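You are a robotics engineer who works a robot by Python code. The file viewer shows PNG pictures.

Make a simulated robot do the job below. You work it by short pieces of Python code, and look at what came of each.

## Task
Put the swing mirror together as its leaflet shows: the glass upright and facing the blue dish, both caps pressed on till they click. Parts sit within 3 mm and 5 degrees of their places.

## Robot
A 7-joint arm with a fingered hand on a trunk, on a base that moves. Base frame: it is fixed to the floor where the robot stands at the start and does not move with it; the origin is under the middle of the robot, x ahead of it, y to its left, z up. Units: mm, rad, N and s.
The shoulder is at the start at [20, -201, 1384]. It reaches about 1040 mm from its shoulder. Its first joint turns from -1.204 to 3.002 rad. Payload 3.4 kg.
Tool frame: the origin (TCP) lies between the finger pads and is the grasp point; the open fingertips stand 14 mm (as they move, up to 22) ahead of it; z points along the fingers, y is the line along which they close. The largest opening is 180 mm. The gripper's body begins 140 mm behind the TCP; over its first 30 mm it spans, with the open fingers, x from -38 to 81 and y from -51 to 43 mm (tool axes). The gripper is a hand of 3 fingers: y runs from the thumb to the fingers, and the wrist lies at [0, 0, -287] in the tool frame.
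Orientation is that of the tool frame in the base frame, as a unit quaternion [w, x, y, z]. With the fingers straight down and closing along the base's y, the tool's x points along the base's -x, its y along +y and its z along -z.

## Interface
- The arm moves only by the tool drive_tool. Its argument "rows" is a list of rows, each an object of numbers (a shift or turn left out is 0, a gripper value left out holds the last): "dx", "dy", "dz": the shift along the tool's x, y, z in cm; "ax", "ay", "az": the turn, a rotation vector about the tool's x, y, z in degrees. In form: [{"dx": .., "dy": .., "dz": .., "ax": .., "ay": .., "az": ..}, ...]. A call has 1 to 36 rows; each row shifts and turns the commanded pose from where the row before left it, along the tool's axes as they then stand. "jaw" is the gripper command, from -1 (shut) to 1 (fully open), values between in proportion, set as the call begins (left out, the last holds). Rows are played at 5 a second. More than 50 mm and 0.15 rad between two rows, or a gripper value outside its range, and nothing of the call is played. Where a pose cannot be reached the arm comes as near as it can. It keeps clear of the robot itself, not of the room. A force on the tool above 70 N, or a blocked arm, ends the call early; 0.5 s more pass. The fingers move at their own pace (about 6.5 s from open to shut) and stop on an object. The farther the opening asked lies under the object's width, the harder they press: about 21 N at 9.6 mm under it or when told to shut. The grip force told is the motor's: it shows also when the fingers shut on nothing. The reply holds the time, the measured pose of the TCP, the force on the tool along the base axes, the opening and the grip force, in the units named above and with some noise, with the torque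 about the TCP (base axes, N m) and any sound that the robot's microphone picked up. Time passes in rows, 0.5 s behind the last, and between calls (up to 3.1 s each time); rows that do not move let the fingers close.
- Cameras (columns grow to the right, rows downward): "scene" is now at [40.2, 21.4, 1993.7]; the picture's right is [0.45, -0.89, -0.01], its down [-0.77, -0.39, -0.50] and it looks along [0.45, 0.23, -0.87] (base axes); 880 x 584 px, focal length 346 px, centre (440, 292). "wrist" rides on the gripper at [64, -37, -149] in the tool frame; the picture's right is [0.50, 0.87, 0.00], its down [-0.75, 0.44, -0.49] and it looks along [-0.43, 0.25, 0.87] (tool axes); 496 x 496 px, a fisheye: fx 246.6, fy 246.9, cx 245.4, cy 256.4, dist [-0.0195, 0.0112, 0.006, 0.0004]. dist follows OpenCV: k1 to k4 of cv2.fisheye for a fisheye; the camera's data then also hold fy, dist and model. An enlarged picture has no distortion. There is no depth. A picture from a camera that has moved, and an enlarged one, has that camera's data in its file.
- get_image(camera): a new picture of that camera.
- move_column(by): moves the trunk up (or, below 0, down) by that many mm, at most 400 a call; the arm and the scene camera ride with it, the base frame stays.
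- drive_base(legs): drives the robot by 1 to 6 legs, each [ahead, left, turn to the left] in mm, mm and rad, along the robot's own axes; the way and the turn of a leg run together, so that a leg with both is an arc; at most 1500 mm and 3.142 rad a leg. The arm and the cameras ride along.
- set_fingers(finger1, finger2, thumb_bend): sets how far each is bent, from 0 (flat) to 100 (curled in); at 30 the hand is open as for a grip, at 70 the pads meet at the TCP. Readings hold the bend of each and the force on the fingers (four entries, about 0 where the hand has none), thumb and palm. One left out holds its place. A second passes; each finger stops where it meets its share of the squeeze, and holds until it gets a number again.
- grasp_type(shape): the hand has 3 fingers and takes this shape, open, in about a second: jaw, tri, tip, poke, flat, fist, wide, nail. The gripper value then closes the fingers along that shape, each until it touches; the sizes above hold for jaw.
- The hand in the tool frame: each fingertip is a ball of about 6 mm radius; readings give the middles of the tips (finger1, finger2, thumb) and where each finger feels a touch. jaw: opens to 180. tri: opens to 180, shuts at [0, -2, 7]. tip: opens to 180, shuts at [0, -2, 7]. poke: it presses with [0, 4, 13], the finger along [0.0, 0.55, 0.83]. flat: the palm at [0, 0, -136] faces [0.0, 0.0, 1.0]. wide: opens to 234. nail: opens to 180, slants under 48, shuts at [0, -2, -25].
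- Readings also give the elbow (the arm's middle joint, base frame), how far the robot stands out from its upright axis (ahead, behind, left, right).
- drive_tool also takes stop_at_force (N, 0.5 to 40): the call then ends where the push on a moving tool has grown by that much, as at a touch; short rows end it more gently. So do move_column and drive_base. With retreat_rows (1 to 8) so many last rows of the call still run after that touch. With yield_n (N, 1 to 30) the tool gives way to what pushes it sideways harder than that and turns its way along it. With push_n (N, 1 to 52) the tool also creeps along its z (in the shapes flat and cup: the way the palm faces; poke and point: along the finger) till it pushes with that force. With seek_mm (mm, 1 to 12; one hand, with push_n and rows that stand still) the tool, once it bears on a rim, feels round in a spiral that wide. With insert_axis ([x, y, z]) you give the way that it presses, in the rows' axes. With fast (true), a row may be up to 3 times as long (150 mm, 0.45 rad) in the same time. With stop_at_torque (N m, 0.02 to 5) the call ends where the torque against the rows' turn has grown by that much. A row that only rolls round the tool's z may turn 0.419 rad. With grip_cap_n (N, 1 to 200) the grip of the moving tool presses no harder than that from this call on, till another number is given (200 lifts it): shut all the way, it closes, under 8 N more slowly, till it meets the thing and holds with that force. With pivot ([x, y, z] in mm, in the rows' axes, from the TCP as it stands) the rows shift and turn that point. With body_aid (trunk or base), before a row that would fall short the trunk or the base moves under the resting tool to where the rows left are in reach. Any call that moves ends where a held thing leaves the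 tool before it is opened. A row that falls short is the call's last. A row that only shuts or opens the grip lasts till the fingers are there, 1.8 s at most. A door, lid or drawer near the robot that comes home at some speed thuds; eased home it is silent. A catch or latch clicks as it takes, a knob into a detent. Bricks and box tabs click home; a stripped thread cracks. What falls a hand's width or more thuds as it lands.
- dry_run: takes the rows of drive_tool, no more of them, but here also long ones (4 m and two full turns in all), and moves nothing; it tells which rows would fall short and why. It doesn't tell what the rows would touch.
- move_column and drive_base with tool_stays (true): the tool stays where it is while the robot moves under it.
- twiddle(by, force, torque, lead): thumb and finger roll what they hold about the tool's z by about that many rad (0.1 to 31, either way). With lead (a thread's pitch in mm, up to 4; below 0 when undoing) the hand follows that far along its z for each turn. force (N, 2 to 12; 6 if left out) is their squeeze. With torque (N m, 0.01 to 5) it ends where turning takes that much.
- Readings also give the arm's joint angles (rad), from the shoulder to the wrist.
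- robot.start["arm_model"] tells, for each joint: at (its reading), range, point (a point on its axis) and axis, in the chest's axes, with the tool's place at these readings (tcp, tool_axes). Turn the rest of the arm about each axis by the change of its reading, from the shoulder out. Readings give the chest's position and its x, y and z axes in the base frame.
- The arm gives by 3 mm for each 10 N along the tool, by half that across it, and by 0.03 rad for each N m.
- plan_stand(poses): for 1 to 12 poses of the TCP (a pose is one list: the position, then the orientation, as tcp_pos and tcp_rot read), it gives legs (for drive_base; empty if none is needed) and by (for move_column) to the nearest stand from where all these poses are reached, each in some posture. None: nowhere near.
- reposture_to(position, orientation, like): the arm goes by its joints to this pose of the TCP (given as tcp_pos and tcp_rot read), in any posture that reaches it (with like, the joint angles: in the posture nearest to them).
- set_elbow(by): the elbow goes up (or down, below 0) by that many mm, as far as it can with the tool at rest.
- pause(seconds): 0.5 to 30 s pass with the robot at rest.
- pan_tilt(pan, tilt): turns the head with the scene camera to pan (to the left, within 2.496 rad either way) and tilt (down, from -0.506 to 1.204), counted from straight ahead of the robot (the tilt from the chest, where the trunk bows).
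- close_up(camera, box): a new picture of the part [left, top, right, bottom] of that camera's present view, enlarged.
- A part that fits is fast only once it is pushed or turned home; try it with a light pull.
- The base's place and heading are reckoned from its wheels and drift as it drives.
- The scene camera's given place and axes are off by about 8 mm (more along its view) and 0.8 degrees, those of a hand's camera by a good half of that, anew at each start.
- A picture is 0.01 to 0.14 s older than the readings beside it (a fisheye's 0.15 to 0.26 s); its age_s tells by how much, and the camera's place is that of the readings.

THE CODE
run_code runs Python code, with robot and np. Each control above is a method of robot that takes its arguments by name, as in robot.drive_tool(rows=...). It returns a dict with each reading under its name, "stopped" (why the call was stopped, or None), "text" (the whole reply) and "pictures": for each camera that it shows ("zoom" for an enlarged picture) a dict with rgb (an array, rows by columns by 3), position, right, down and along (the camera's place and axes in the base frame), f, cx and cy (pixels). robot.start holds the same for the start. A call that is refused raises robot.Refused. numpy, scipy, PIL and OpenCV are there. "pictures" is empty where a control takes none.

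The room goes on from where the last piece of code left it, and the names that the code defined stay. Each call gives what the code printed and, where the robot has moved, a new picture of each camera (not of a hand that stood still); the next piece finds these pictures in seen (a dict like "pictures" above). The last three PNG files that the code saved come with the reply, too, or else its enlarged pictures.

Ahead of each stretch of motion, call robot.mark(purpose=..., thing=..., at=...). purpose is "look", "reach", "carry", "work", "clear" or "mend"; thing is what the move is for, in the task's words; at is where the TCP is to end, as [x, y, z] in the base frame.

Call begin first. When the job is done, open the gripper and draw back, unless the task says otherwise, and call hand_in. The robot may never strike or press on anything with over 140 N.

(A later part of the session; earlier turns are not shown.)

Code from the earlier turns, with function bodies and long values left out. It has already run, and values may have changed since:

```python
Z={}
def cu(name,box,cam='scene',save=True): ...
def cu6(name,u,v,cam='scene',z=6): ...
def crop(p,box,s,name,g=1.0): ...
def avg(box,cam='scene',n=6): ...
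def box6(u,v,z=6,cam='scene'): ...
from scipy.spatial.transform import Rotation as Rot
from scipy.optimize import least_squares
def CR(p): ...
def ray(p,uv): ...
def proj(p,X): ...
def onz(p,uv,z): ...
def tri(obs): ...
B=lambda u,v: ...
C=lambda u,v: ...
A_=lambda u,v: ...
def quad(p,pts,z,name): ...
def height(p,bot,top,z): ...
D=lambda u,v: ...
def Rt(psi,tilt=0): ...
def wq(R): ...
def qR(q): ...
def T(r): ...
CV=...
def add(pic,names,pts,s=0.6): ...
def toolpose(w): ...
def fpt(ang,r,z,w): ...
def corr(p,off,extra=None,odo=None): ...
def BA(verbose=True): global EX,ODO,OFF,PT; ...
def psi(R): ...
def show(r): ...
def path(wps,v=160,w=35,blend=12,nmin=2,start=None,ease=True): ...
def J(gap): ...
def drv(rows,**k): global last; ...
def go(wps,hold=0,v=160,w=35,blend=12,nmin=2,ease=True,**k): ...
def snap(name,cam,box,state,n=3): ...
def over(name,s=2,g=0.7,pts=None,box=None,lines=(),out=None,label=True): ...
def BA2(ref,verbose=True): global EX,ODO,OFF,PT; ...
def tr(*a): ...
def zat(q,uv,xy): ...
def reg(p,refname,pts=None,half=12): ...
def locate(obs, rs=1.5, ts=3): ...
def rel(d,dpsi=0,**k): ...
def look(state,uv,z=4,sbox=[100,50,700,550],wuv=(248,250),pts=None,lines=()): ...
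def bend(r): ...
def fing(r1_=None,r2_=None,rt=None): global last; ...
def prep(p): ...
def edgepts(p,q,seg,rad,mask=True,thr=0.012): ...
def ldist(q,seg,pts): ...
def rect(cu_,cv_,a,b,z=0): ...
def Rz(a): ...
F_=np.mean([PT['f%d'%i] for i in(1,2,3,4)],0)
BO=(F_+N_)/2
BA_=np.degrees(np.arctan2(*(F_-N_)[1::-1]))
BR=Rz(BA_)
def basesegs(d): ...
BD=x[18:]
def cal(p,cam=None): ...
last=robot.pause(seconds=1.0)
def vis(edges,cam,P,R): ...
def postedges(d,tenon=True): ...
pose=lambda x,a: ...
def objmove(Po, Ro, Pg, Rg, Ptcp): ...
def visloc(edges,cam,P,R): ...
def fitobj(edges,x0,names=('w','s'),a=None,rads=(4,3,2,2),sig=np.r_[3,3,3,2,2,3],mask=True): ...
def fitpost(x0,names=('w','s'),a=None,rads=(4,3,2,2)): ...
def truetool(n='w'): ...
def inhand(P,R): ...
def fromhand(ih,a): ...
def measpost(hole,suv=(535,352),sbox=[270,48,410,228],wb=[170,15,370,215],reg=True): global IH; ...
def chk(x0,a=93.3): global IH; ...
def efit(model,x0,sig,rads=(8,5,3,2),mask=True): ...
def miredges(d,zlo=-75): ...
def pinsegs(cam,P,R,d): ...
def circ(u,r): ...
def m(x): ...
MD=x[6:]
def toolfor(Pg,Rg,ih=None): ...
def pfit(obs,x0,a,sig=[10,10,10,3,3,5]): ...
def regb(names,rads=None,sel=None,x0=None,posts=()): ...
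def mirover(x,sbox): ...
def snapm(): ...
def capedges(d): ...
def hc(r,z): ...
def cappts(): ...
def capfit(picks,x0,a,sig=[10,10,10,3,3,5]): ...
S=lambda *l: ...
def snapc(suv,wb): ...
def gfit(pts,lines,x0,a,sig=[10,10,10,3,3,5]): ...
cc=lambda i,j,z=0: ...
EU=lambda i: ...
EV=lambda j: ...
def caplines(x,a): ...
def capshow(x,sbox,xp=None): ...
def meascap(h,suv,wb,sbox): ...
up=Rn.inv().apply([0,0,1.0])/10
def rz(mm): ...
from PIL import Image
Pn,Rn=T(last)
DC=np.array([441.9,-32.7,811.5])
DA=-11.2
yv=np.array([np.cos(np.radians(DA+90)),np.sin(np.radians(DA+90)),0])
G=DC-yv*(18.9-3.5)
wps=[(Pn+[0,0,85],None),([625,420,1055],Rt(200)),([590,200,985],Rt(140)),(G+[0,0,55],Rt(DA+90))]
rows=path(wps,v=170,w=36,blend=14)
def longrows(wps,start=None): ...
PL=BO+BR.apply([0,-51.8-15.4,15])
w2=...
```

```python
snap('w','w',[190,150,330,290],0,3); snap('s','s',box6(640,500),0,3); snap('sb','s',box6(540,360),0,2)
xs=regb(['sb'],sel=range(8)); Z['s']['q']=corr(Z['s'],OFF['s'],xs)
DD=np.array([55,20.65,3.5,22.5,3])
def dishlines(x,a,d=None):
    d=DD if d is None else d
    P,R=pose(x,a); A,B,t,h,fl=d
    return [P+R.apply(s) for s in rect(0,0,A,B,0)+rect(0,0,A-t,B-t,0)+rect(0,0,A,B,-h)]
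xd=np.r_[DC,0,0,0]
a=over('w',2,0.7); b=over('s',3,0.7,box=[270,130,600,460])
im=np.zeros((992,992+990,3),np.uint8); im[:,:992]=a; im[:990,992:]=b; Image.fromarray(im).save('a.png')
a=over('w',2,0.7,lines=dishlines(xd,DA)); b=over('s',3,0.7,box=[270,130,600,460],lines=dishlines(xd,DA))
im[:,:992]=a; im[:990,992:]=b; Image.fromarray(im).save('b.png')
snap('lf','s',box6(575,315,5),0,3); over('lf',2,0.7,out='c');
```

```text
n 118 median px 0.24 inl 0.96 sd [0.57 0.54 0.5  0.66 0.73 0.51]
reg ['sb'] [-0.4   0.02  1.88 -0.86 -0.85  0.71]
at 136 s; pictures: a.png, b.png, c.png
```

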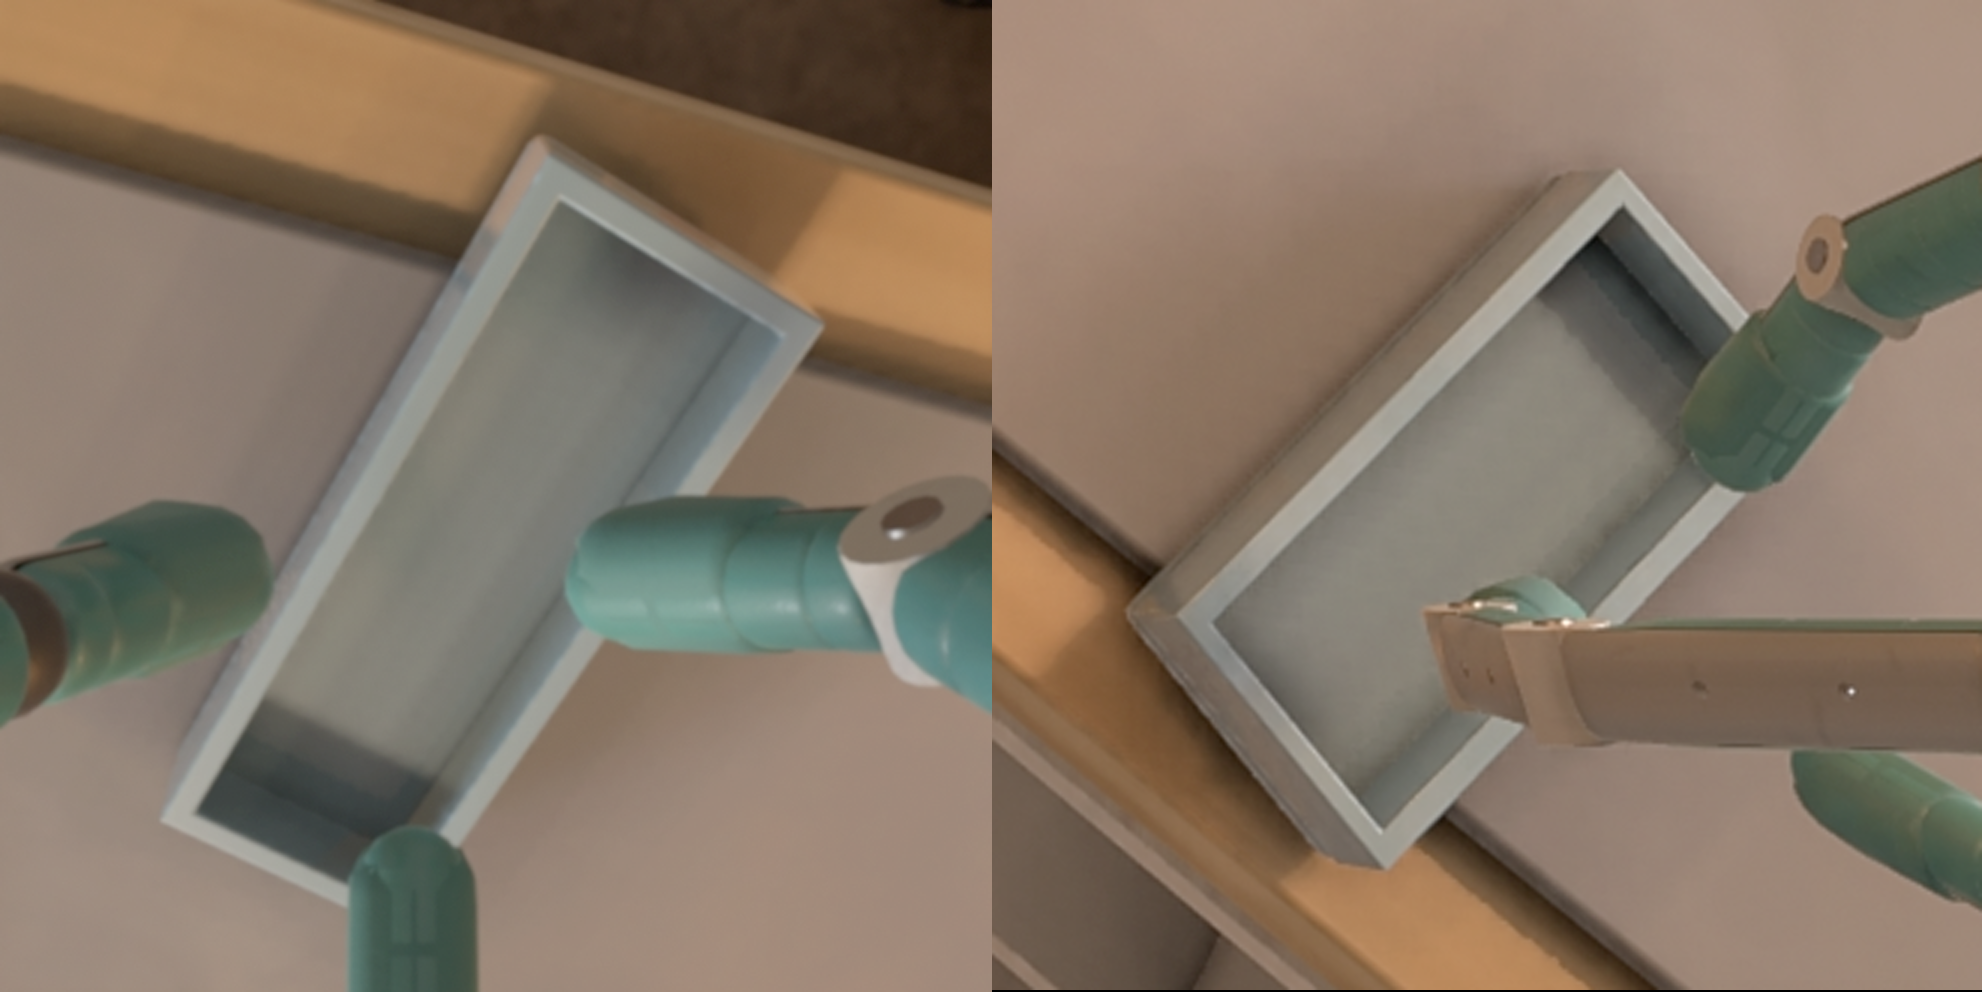

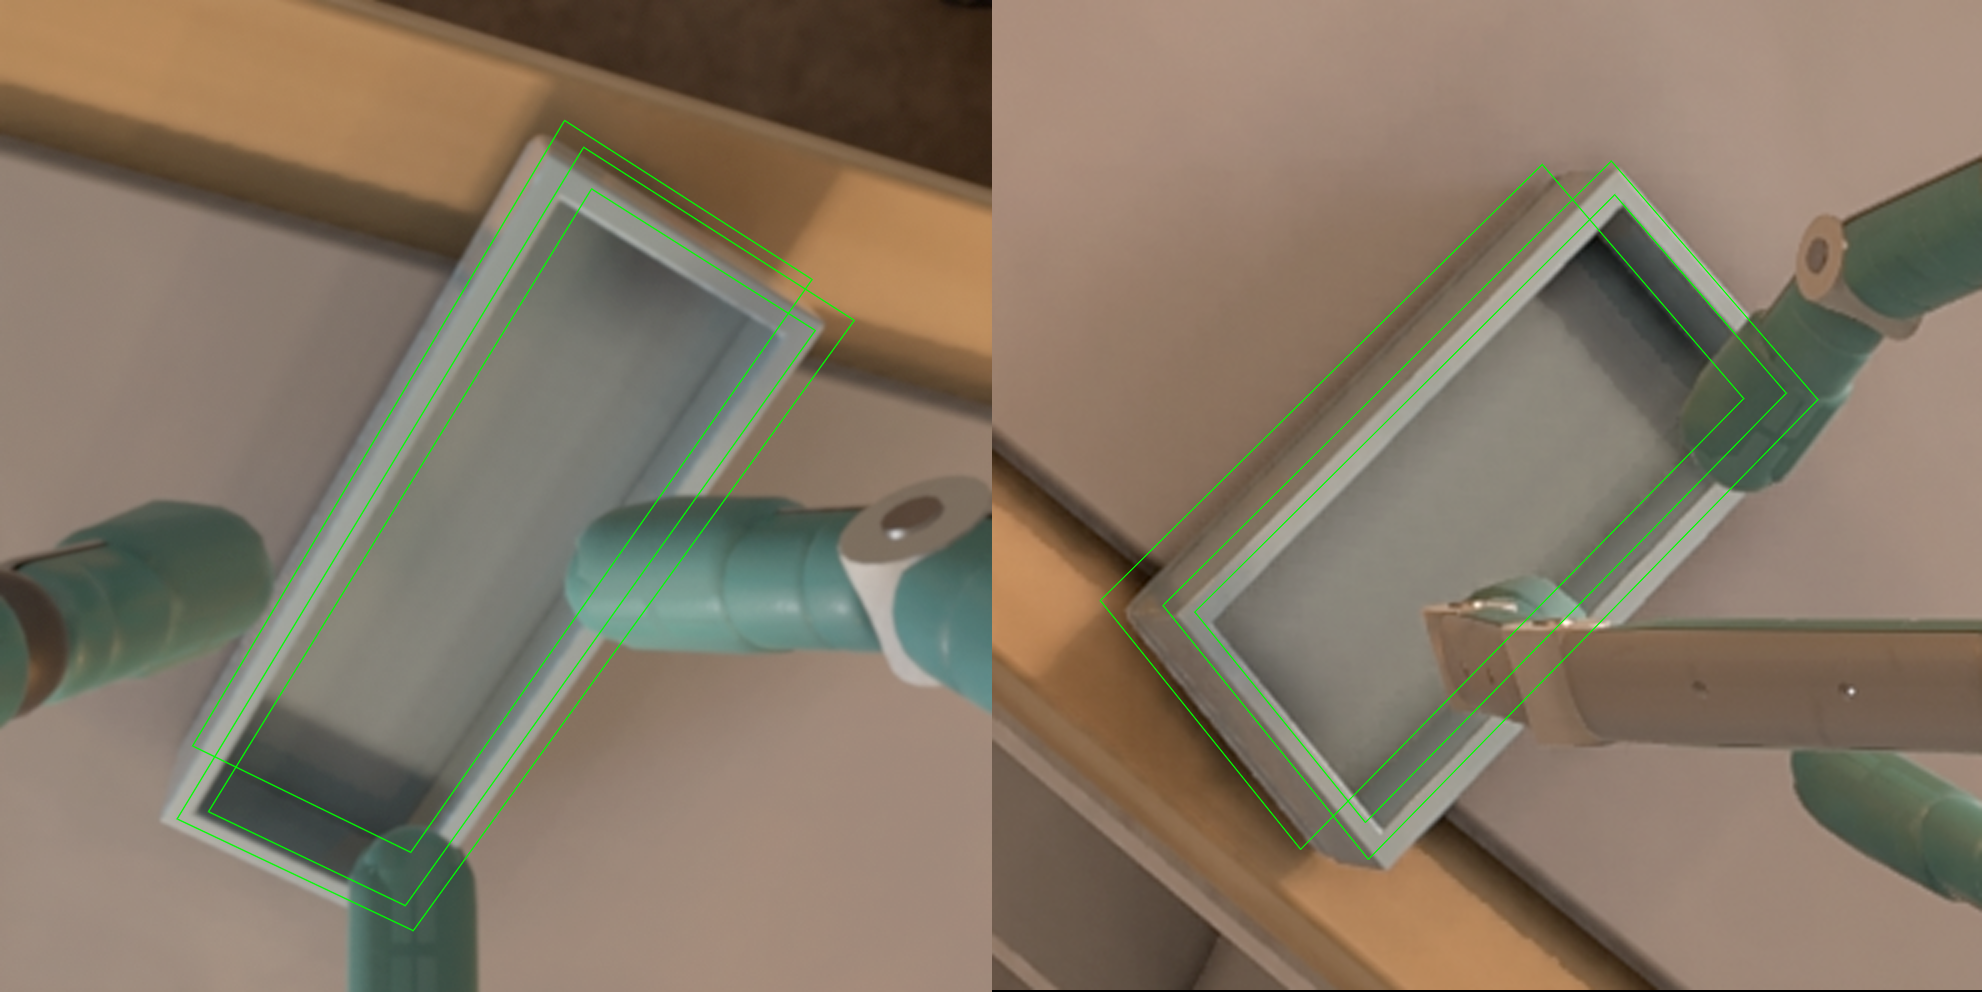

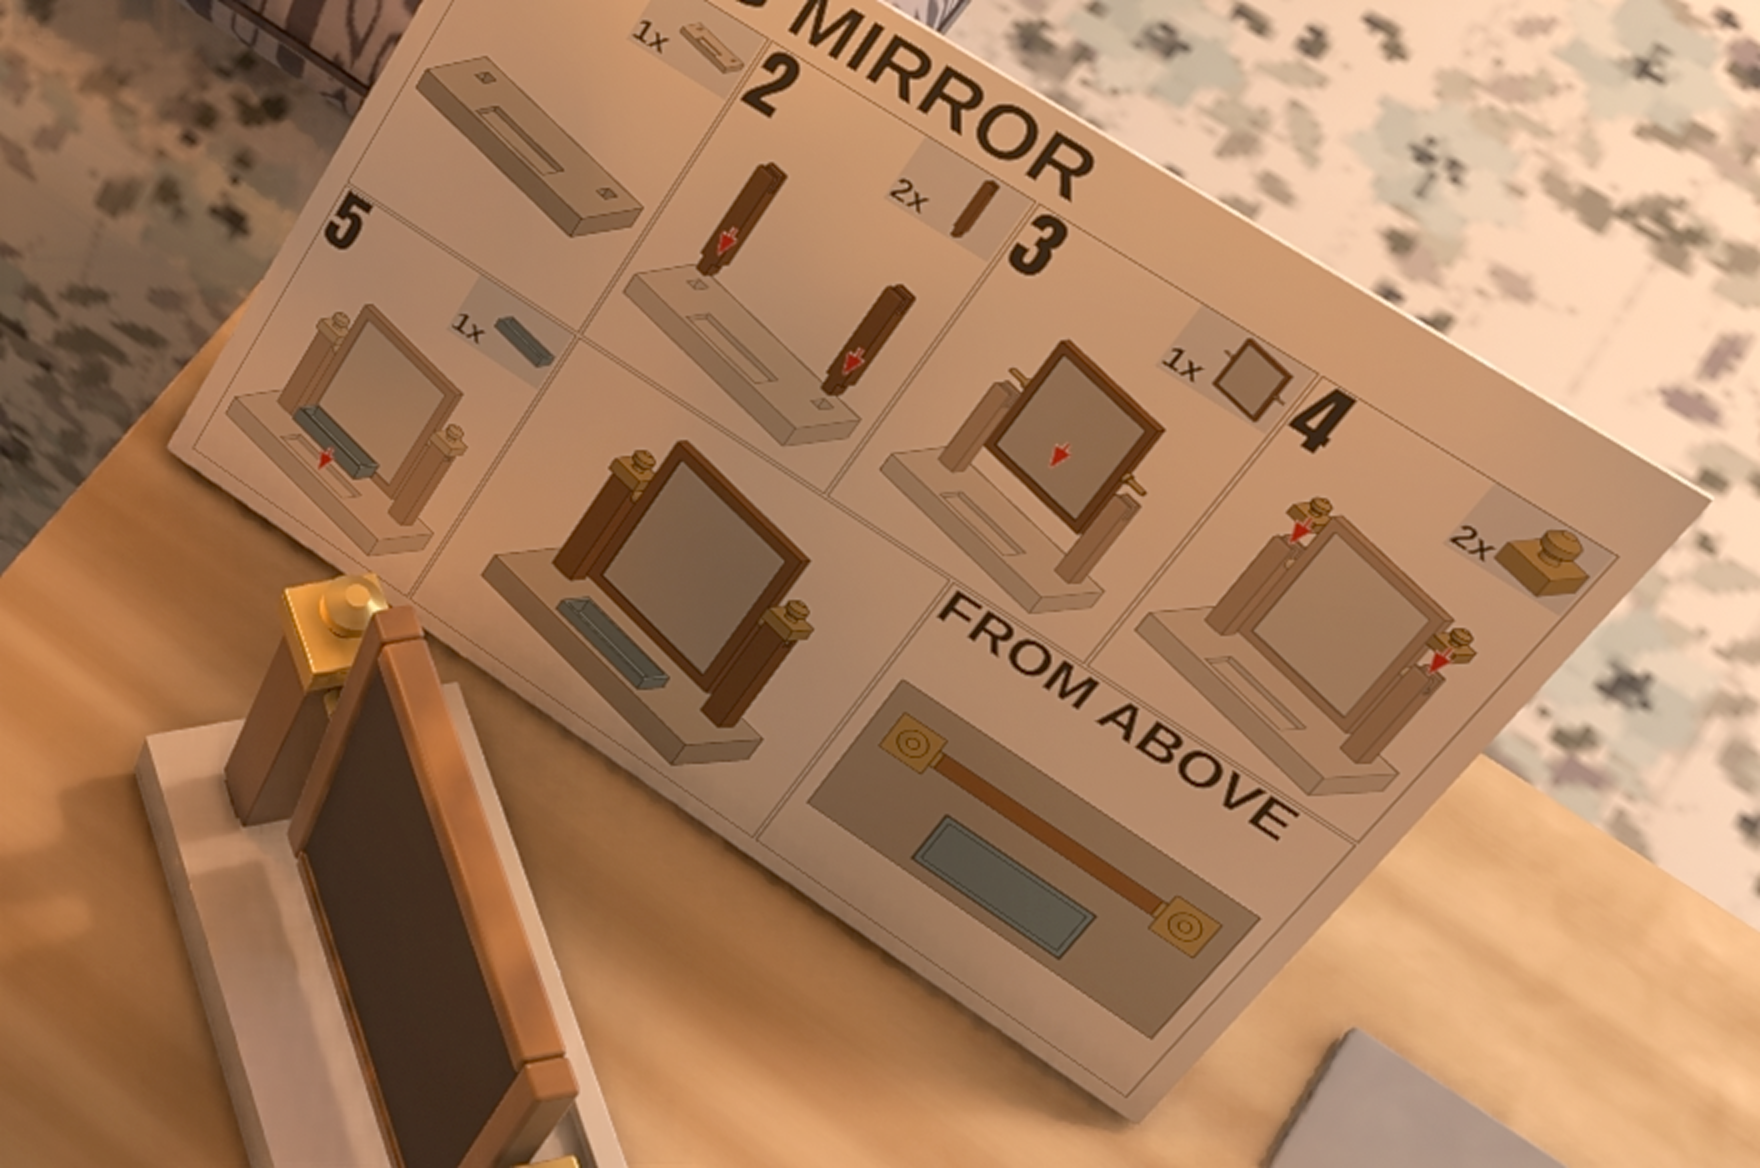

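```python
over('w',2,0.7); over('s',3,0.7,box=[270,130,600,460])
def dishfit(pk,ln,x0,a,free=True,sig=[10,10,10,3,3,5]):
    def res(z):
        x=z[:6]; A,B,t,h,dp=z[6:11] if free else DD
        def X(k):
            ty,i,j=k
            return {'o':(i*A,j*B,0),'i':(i*(A-t),j*(B-t),0),'b':(i*A,j*B,-h),'f':(i*(A-t),j*(B-t),-dp)}[ty]
        P,R=pose(x,a)
        o=[proj(cal(Z[n]),P+R.apply(X(k)))[0]-CV[n](*uv) for n,k,uv in pk]
        o+=[ldist(cal(Z[n]),P+R.apply([X(k1),X(k2)]),[CV[n](*q) for q in uvs]) for n,k1,k2,uvs in ln]
        return np.r_[np.concatenate(o),(x-x0)/sig,((z[6:11]-DD)/10 if free else [])]
    s=least_squares(res,np.r_[x0,DD] if free else x0); print('fit',s.x); print(' res',s.fun[:-(11 if free else 6)]); return s.x
pk=[('w',('o',-1,1),(825,326)),('w',('i',-1,1),(785,337)),('w',('i',-1,-1),(560,200)),('w',('o',-1,-1),(552,156)),('w',('b',-1,-1),(540,133)),('w',('o',1,-1),(160,821)),('w',('i',1,-1),(195,813))]
pks=[('s',k,(u-992,v)) for k,(u,v) in [(('o',1,1),(1619,168)),(('i',1,1),(1623,204)),(('b',1,1),(1557,173)),(('o',-1,1),(1178,615)),(('i',-1,1),(1211,623)),(('b',-1,1),(1125,611)),(('o',-1,-1),(1386,869)),(('i',-1,-1),(1382,834)),(('b',-1,-1),(1333,861))]]
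ln=[('w',('f',-1,1),('f',1,1),[(750,317),(625,500),(555,598),(435,783)]),('w',('o',-1,1),('o',1,1),[(712,490),(600,648),(462,843)]),('s',('f',-1,-1),('f',1,-1),S((1360,800),(1445,712),(1680,470)))]
z=dishfit(pk+pks,ln,xd,DA,sig=[10,10,10,.3,.3,5])
print(truetool()[0],T(last)[0])
```

```text
fit [443.2  -35.18 810.99  -0.38  -0.05   0.47  54.36  20.77   3.66  19.87  16.33]
 res [ 0.64 -0.92  0.45 -0.99  0.74 -1.41  0.24 -0.99 -1.42 -1.8   1.29 -0.94  0.11 -0.9   0.79 -0.49  0.75 -0.72  1.27 -0.99  1.49 -1.27  1.61 -1.75
  0.82 -1.24  1.87 -1.24  2.05 -2.47 -0.31 -1.36  0.22 -0.22 -1.73  0.46  0.92  0.52  0.11 -0.3  -0.37 -0.86]
[436.34 -46.35 865.31] [436.  -47.1 864.9]
at 136 s; pictures: none, as the robot has not moved
```

```python
DD=np.array([54.5,20.7,3.6,20,16.4])
xw=dishfit(pk,ln[:2],np.r_[z[:3],0,0,0],DA,free=False,sig=[10,10,1,.3,.3,5])
Pd,Rd=pose(np.r_[(xw[:3]+z[:3])/2,0,0,xw[5]],DA)
Gt=Pd+Rd.apply([0,-15.7,2.3]); Pn,Rn=T(last); Gr=Gt+Pn-truetool()[0]; print(Gr)
robot.mark(purpose='reach',thing='blue dish',at=[float(v) for v in Gr])
r=go([(Gr+[0,0,22],Rt(DA+90+xw[5])),(Gr,None)],v=60,blend=5)
def dsnap(suv,wb=[165,120,375,330]):
    snap('w','w',wb,0,3); snap('s','s',box6(*suv),0,3); snap('sb','s',box6(540,360),0,2)
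    xs=regb(['sb'],sel=range(8)); Z['s']['q']=corr(Z['s'],OFF['s'],xs)
def dshow(lines=(),out='a',sbox=[270,130,600,460]):
    im=np.zeros((992,992+990,3),np.uint8)
    im[:,:992]=over('w',2,0.7,lines=lines); im[:990,992:]=over('s',3,0.7,box=sbox,lines=lines); Image.fromarray(im).save(out+'.png')
dsnap((640,500)); dshow(dishlines(np.r_[Pd,0,0,xw[5]],DA)); print(truetool()[0],Gt)
```

```text
fit [443.65 -35.22 810.85  -0.08  -0.01   0.42]
 res [-0.01  0.31  0.13  0.09  0.52 -0.45  0.11  0.37 -1.18 -0.53  0.79 -0.07 -0.71  0.11 -0.3  -0.56 -1.97  0.4   0.9   0.64  0.42]
[440.14 -51.37 812.8 ]
t 137.8 pos [440.1 -51.7 814.4] psi 78.75 z-axis(mrad) [-4.18 -1.6 ] F [-0.6, -0.9, 0.3] M [0.01, 0.01, 0.05] gap 37.5 grip 0.1 ff [0.0, 0.0, 0.1, 0.0, 0.0, 0.1] stopped None
  tips [[21.7, 12.9, 7.3], [-21.9, 13.0, 7.3], [-0.6, -25.0, 6.9]] q [0.855, 1.616, -1.759, 2.065, 1.052, -0.794, -0.405] elbow [224.7, -189.4, 1368.1] trunk [-488.0, 55.0]
   {"joints allow a turn about the tool's z of": [3.316, -2.443]}
  n 113 median px 0.24 inl 0.94 sd [0.58 0.54 0.5  0.67 0.73 0.52]
reg ['sb'] [-0.4   0.1   1.8  -0.63 -0.68  0.61]
[439.55 -50.94 814.7 ] [440.49 -50.62 813.22]
at 138 s; pictures: scene, wrist, a.png
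```

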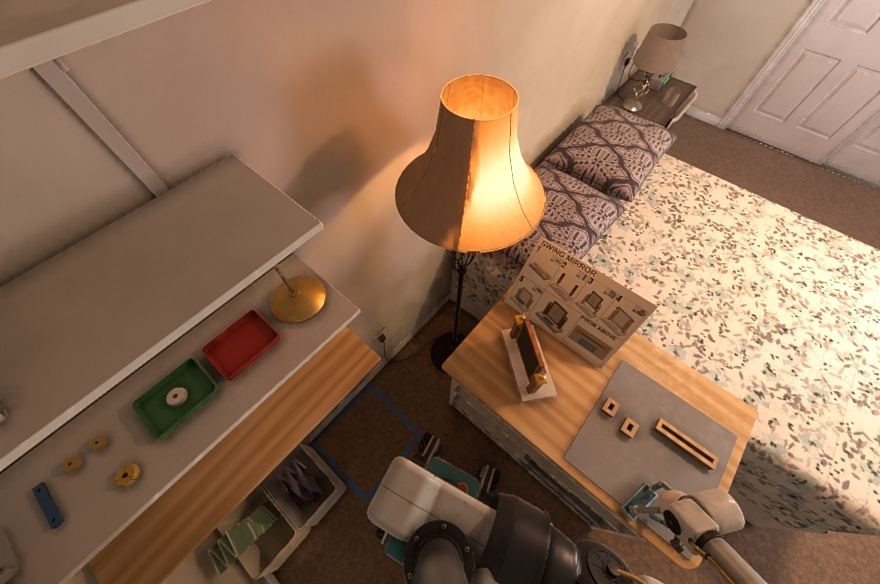

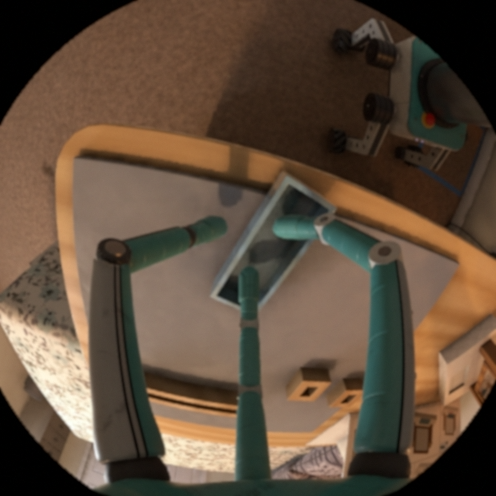

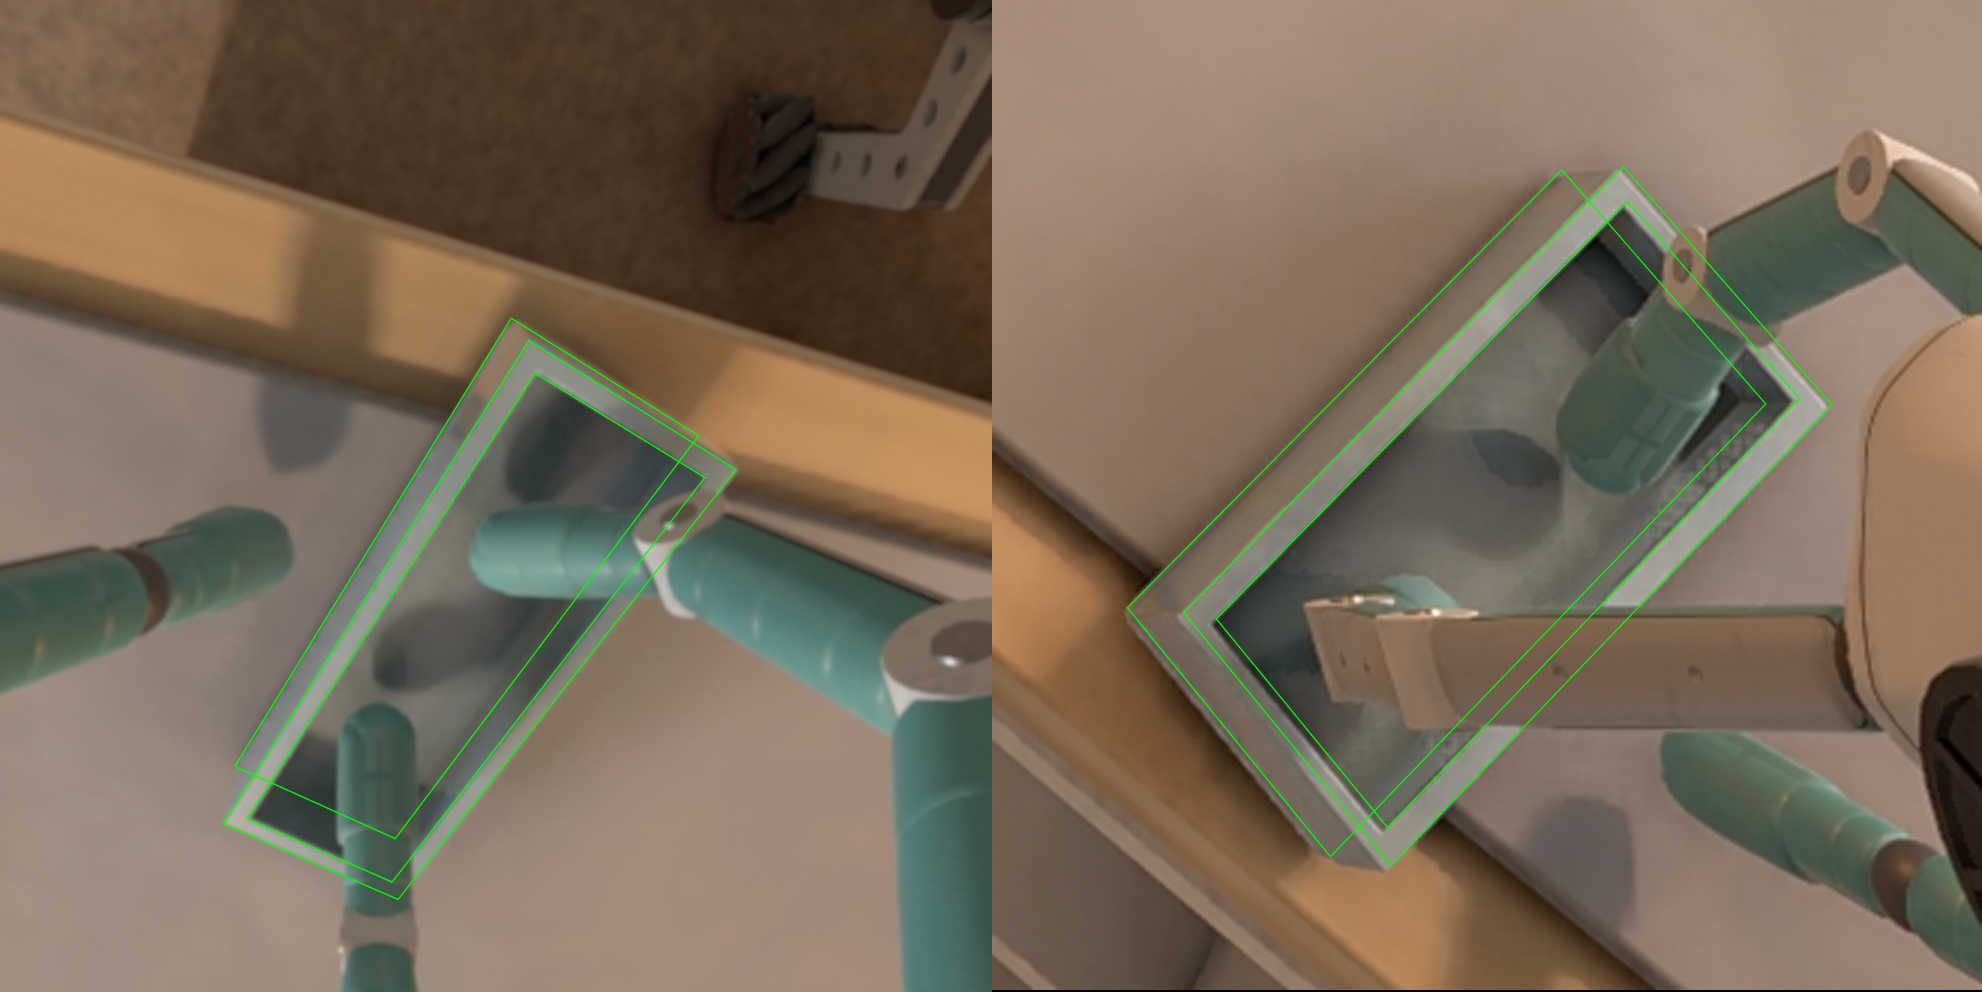

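```python
r=drv([{'dz':0.1},{'dz':0.1}]+[{'dz':0}]*7,jaw=-1)
dsnap((640,500)); dshow(dishlines(np.r_[Pd,0,0,xw[5]],DA)); print(truetool()[0],Gt)
```

```text
t 140.2 pos [441.5 -50.7 813. ] psi 78.75 z-axis(mrad) [-4.37 -3.59] F [-0.7, -0.1, 0.0] M [-0.03, -0.01, 0.02] gap 6.1 grip 21.1 ff [0.1, 21.6, 0.0, 0.0, 21.2, 0.0] stopped None
  tips [[4.9, 3.7, 5.1], [-3.1, 4.3, 5.6], [0.5, -6.7, 5.6]] q [0.852, 1.609, -1.761, 2.059, 1.049, -0.792, -0.4] elbow [226.1, -186.2, 1366.1] trunk [-488.0, 55.0]
   {'mean force': [0.44, 0.07, -0.03], 'touch': [None, [-0.8, 1.9, 6.2], [-0.1, -2.8, 5.3]], "joints allow a turn about the tool's z of": [3.316, -2.443]}
  n 121 median px 0.23 inl 0.93 sd [0.58 0.54 0.5  0.67 0.73 0.52]
reg ['sb'] [-0.38  0.05  1.77 -0.72 -0.7   0.68]
[440.24 -49.85 812.81] [440.49 -50.62 813.22]
at 140 s; pictures: scene, wrist, a.png
```

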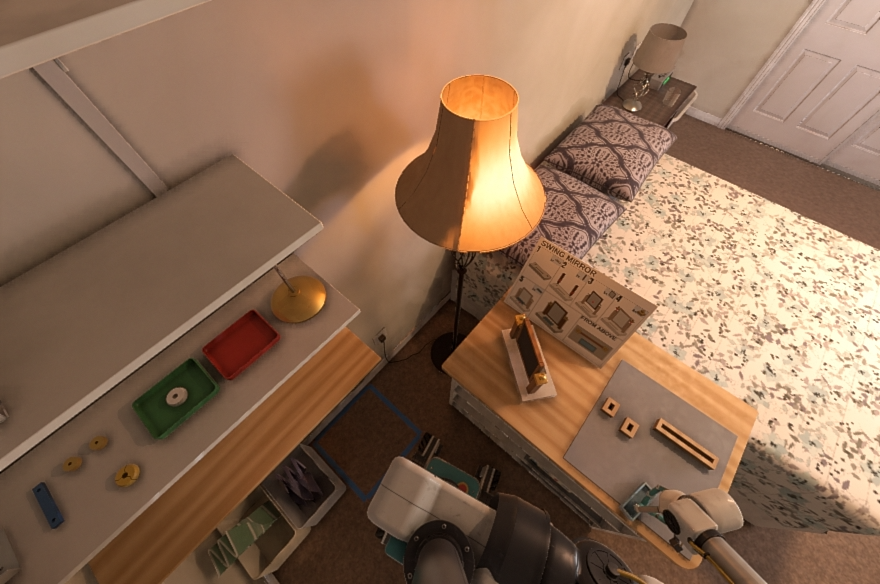

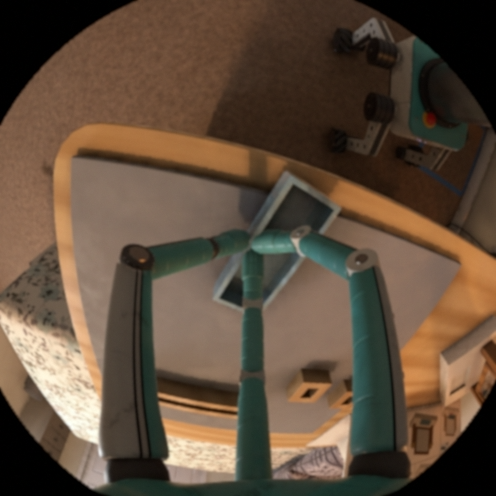

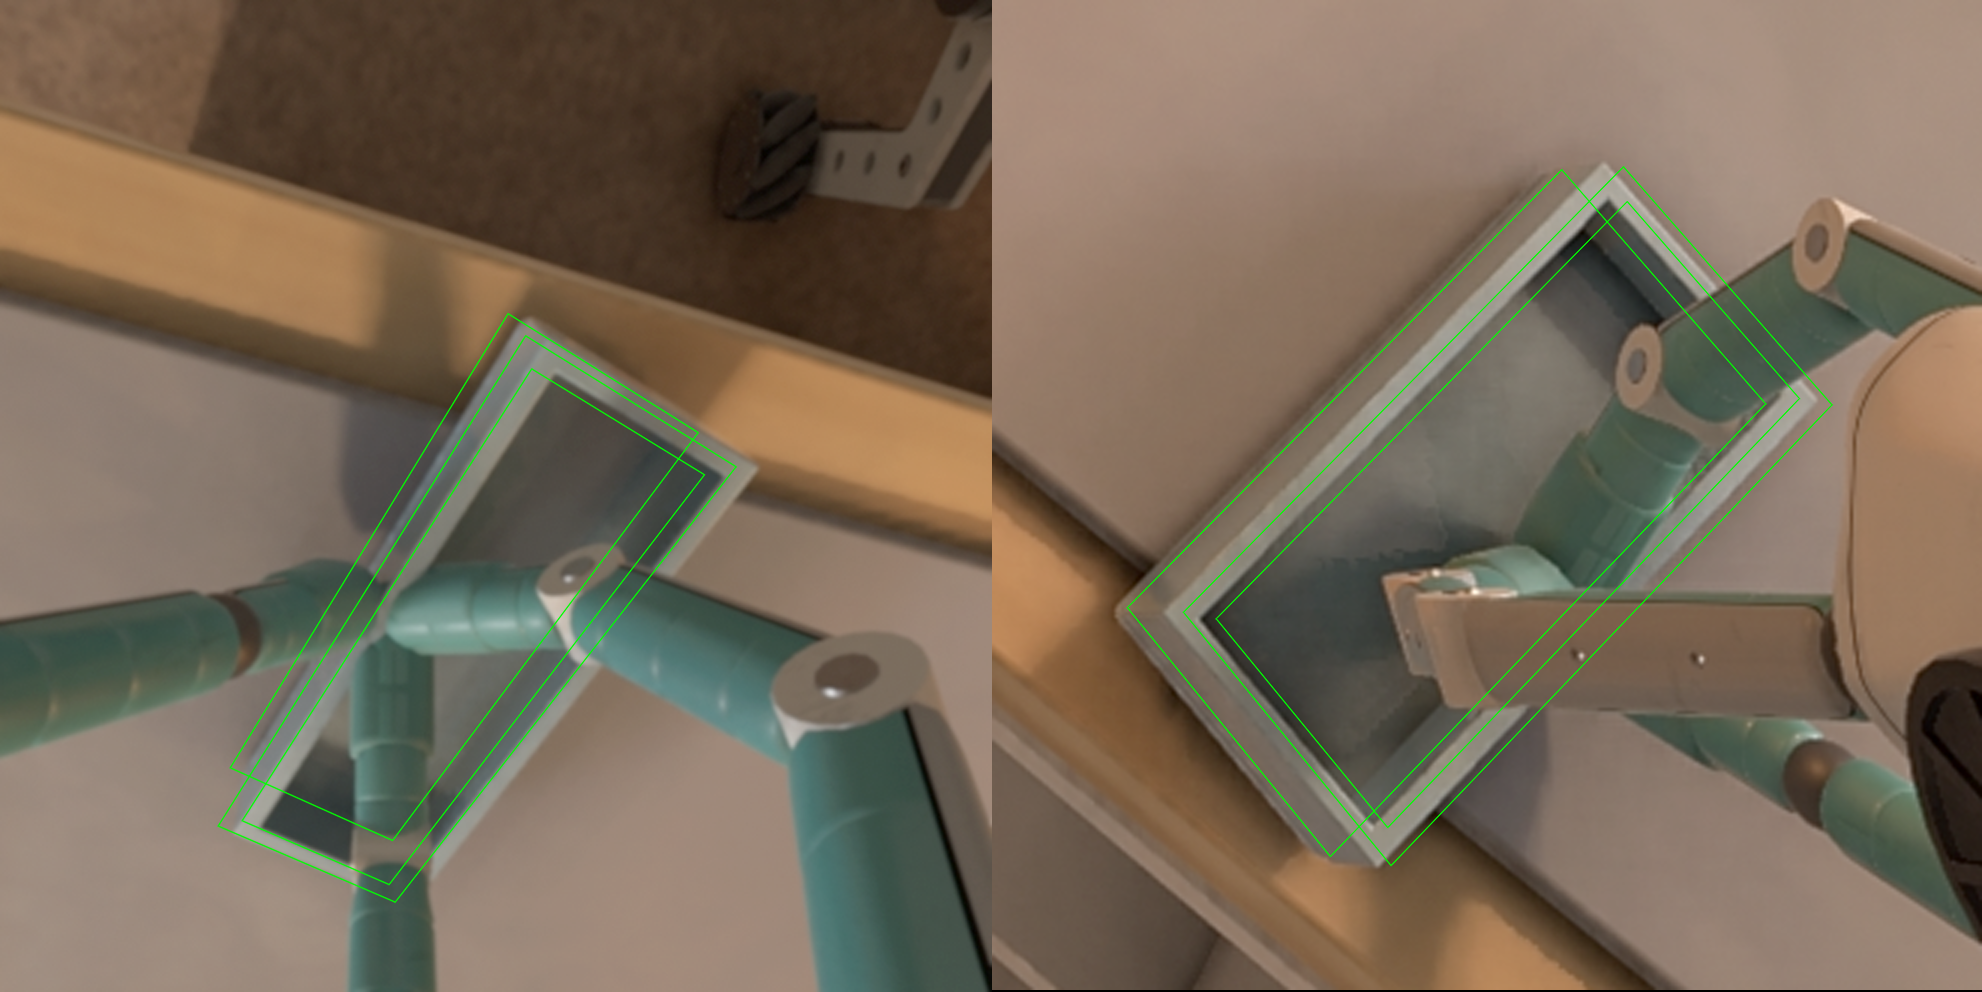

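```python
robot.mark(purpose='carry',thing='blue dish',at=[float(v) for v in BO+BR.apply([0,-51.8-17.5,14])])
r=rel([0,0,30],v=50)
dsnap((643,500)); dshow(); print(truetool()[0])
```

```text
t 141.7 pos [440.9 -52.3 841.8] psi 78.75 z-axis(mrad) [-4.37 -3.59] F [-0.9, 0.6, -0.8] M [0.01, 0.03, 0.03] gap 6.2 grip 20.8 ff [0.0, 22.8, 0.1, 0.1, 22.4, 0.0] stopped None
  tips [[4.4, 4.0, 4.9], [-3.1, 4.3, 5.6], [0.5, -6.7, 5.6]] q [0.871, 1.667, -1.716, 2.119, 1.094, -0.846, -0.436] elbow [212.2, -193.1, 1380.6] trunk [-488.0, 55.0]
   {'touch': [None, [-0.5, 1.6, 5.9], [0.4, -4.0, 5.7]], "joints allow a turn about the tool's z of": [3.491, -2.443]}
  n 115 median px 0.03 inl 0.94 sd [0.57 0.54 0.5  0.67 0.73 0.52]
reg ['sb'] [-0.38  0.07  1.7  -0.63 -0.72  0.63]
[438.77 -52.74 842.96]
at 142 s; pictures: scene, wrist, a.png
```

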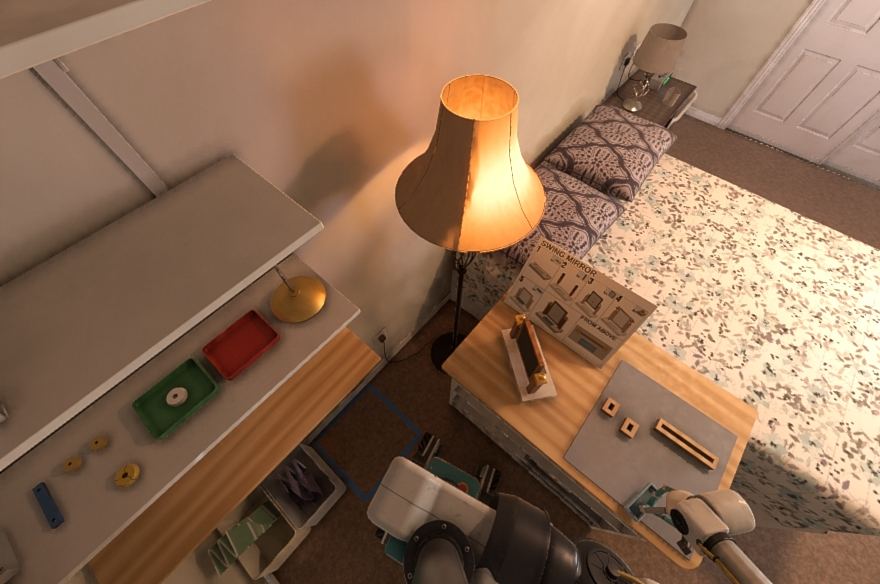

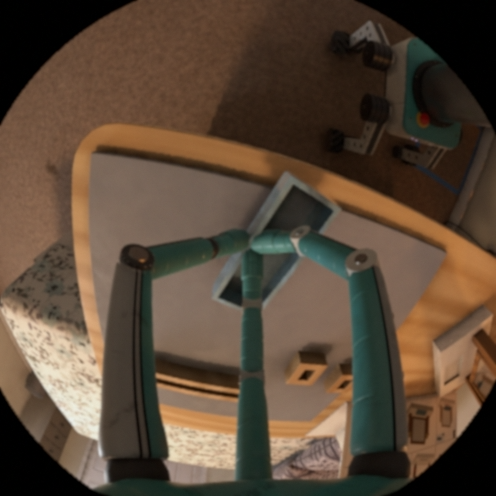

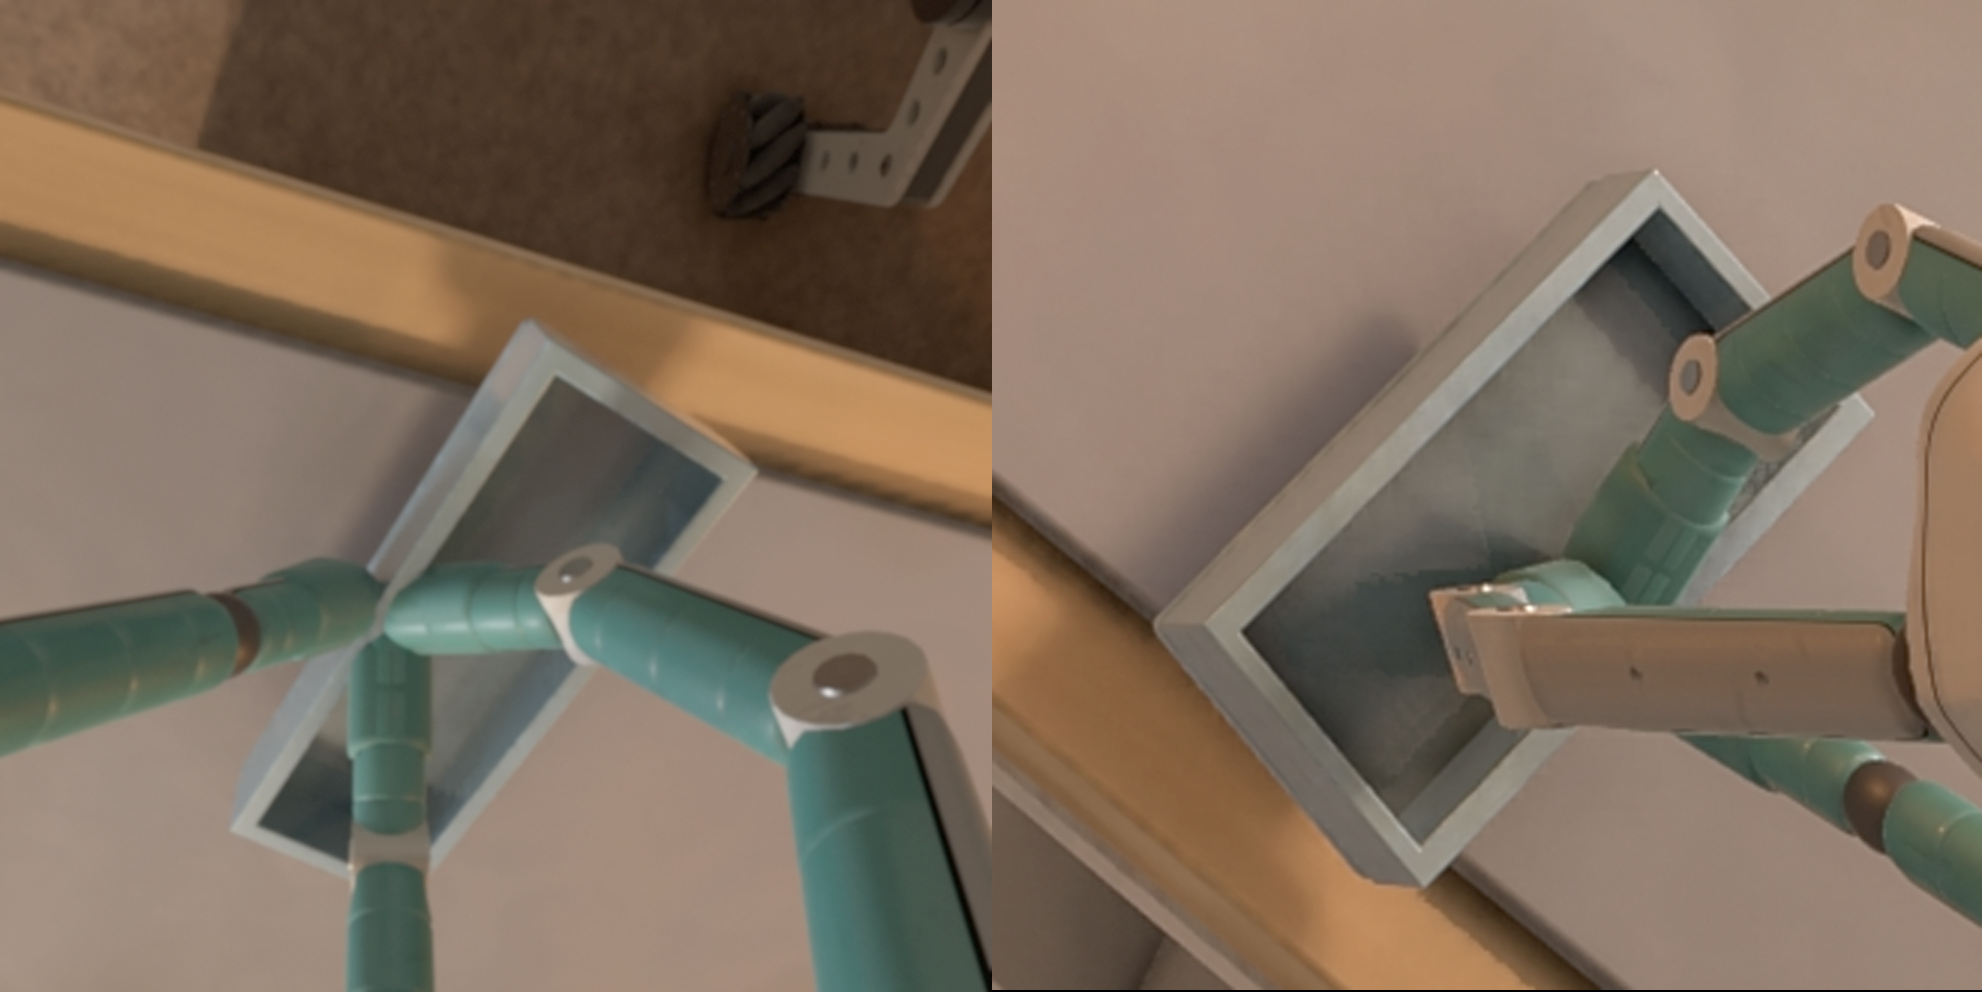

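```python
pkw=[('w',k,uv) for k,uv in [(('o',-1,1),(758,471)),(('i',-1,1),(725,479)),(('i',-1,-1),(555,373)),(('o',-1,-1),(548,339)),(('b',-1,-1),(528,317)),(('o',1,-1),(229,830)),(('i',1,-1),(255,825))]]
pks=[('s',k,(u-992,v)) for k,(u,v) in [(('o',1,1),(1656,169)),(('i',1,1),(1660,205)),(('b',1,1),(1593,180)),(('o',-1,1),(1207,625)),(('i',-1,1),(1241,632)),(('b',-1,1),(1152,625)),(('o',-1,-1),(1426,889)),(('i',-1,-1),(1421,851)),(('b',-1,-1),(1368,882)),(('o',1,-1),(1874,413))]]
lnw=[('w',('o',-1,1),('o',1,1),[(668,583),(590,683),(433,873)]),('w',('b',-1,-1),('b',1,-1),[(368,570),(305,668),(243,768)])]
x0=np.r_[442,-34,841,0,0,0]
x1=dishfit(pkw+pks,lnw,x0,DA,free=False,sig=[10,10,10,10,10,10])
x2=dishfit(pkw,lnw,x1,DA,free=False,sig=[10,10,10,10,10,10])
x3=dishfit(pks,[],x1,DA,free=False,sig=[10,10,3,10,10,10])
for x in (x1,x2,x3):
    ih=inhand(*pose(x,DA)); print(ih[0],np.degrees((ih[1]*(Rt(90).inv()).inv()).as_rotvec()))
Pt,Rt_=truetool()
def ray(q,uv):
    d=q['along']+q['right']*(uv[0]-q['cx'])/q['f']+q['down']*(uv[1]-q['cy'])/q['f']; return q['position'],d/np.linalg.norm(d)
def onfinger(n,uv,ang,off):
    o,d=ray(cal(Z[n]),CV[n](*uv)); o=Rt_.inv().apply(o-Pt); d=Rt_.inv().apply(d)
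    e=np.array([np.cos(np.radians(ang)),np.sin(np.radians(ang)),0]); nn=np.array([-e[1],e[0],0]); off=off*np.sign(o@nn)
    X=o+d*(off-o@nn)/(d@nn); return X.round(1),round(X@e,1)
print(onfinger('w',(846,676),30,8.5),onfinger('w',(925,660),30,8.5),onfinger('w',(573,572),30,7))
print(onfinger('s',(1878-992,250),150,8.5),onfinger('s',(1890-992,205),150,8.5))
Z['wd0']=Z['w']
```

```text
fit [441.38 -34.76 841.29  -1.57   0.48   0.32]
 res [-0.79  0.28 -0.02  0.29  0.25  0.73  1.07  1.25 -0.22 -0.06  2.18 -0.17  1.26 -0.4   0.33  0.65  0.46  0.51  0.6  -0.87  0.3   0.82  0.28  0.74
 -0.17  0.41  0.03 -0.02  0.38 -0.42 -1.07  0.36  0.79  0.89  0.5   1.48 -0.09 -0.06 -0.6  -0.19]
fit [441.09 -35.33 842.36  -0.48   0.04   0.2 ]
 res [-0.23  0.45  0.34  0.4  -0.37 -0.34  0.41  0.01 -0.01 -0.38  0.52  0.12 -0.35  0.   -0.    1.01 -0.5   0.1  -0.37  0.11]
fit [441.5  -34.61 841.19  -2.11   0.81   0.31]
 res [-0.36  0.27 -0.19  0.12  0.18 -0.75  0.03  0.3   0.04  0.22 -0.19  0.43  0.17 -0.52  0.47 -0.93 -0.68  0.42  0.52  0.45]
[ 0.9  18.16  1.55] [ 1.25 -0.01 -0.24]
[ 1.08 17.54  0.48] [ 0.09 -0.23 -0.11]
[ 0.81 18.33  1.64] [ 1.84  0.21 -0.22]
(array([ 49.8,  18.9, -72.6]), np.float64(52.6)) (array([ 55. ,  21.9, -74.9]), np.float64(58.6)) (array([ 33.4,  11.2, -26. ]), np.float64(34.5))
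(array([-40.3,  33.1, -67.8]), np.float64(51.5)) (array([-46. ,  36.4, -69.5]), np.float64(58.0))
at 142 s; pictures: none, as the robot has not moved
```

```python
IH=inhand(*pose(x1,DA))
RC=BO+BR.apply([0,-51.8,0])
Pg,Rg=toolfor(RC+BR.apply([0,-2,20+13]),BR)
Rg=Rt(psi(Rg),0)*Rot.from_rotvec([0,0,0]); Pg2,Rg2=toolfor(RC+BR.apply([0,-2,20+13]),BR)
print(Pg,psi(Rg),Rg2.apply([0,0,1]))
wps=[([480,40,872],Rt(88)),([608,335,872],Rt(138)),(Pg+BR.apply([0,-22,10]),Rg2),(Pg,Rg2)]
rows=path(wps,v=130,w=30,blend=14); print(len(rows))
print(robot.dry_run(rows=rows)['text'])
robot.mark(purpose='carry',thing='blue dish',at=[float(v) for v in Pg-[0,0,21]])
r=drv(rows)
def rsnap():
    snap('w','w',[165,120,375,330],0,3); snap('wB','w',[130,70,420,360],0,2); snap('s','s',box6(540,360),0,3)
rsnap()
dshow(dishlines(fromhand(IH,BA_),BA_)+basesegs(BD)); over('wB',2,0.7,lines=basesegs(BD),out='b');
```

```text
[594.37 427.22 847.74] 144.53404813192097 [-0.02  0.01 -1.  ]
23
every row is in reach
fingertips at the last pose, as now bent (base frame): [[586.0, 428.0, 843.0], [590.0, 434.0, 842.0], [597.0, 425.0, 841.0]]
t 146.8 pos [592.6 431.6 848.2] psi 144.62 z-axis(mrad) [-11.81  14.15] F [-0.3, 0.3, -1.9] M [0.0, -0.01, -0.01] gap 6.2 grip 21.2 ff [0.1, 22.1, 0.0, 0.1, 21.4, 0.0] stopped None
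  tips [[4.4, 4.0, 4.9], [-3.1, 4.3, 5.6], [0.5, -6.7, 5.6]] q [1.147, 0.553, -1.632, 1.627, 1.192, -1.304, -1.086] elbow [452.4, 102.9, 1238.6] trunk [-488.0, 55.0]
   {'touch': [None, [-1.8, 2.4, 5.6], [0.2, -3.8, 5.8]], "joints allow a turn about the tool's z of": [5.236, -1.92]}
at 147 s; pictures: scene, wrist, a.png, b.png
```

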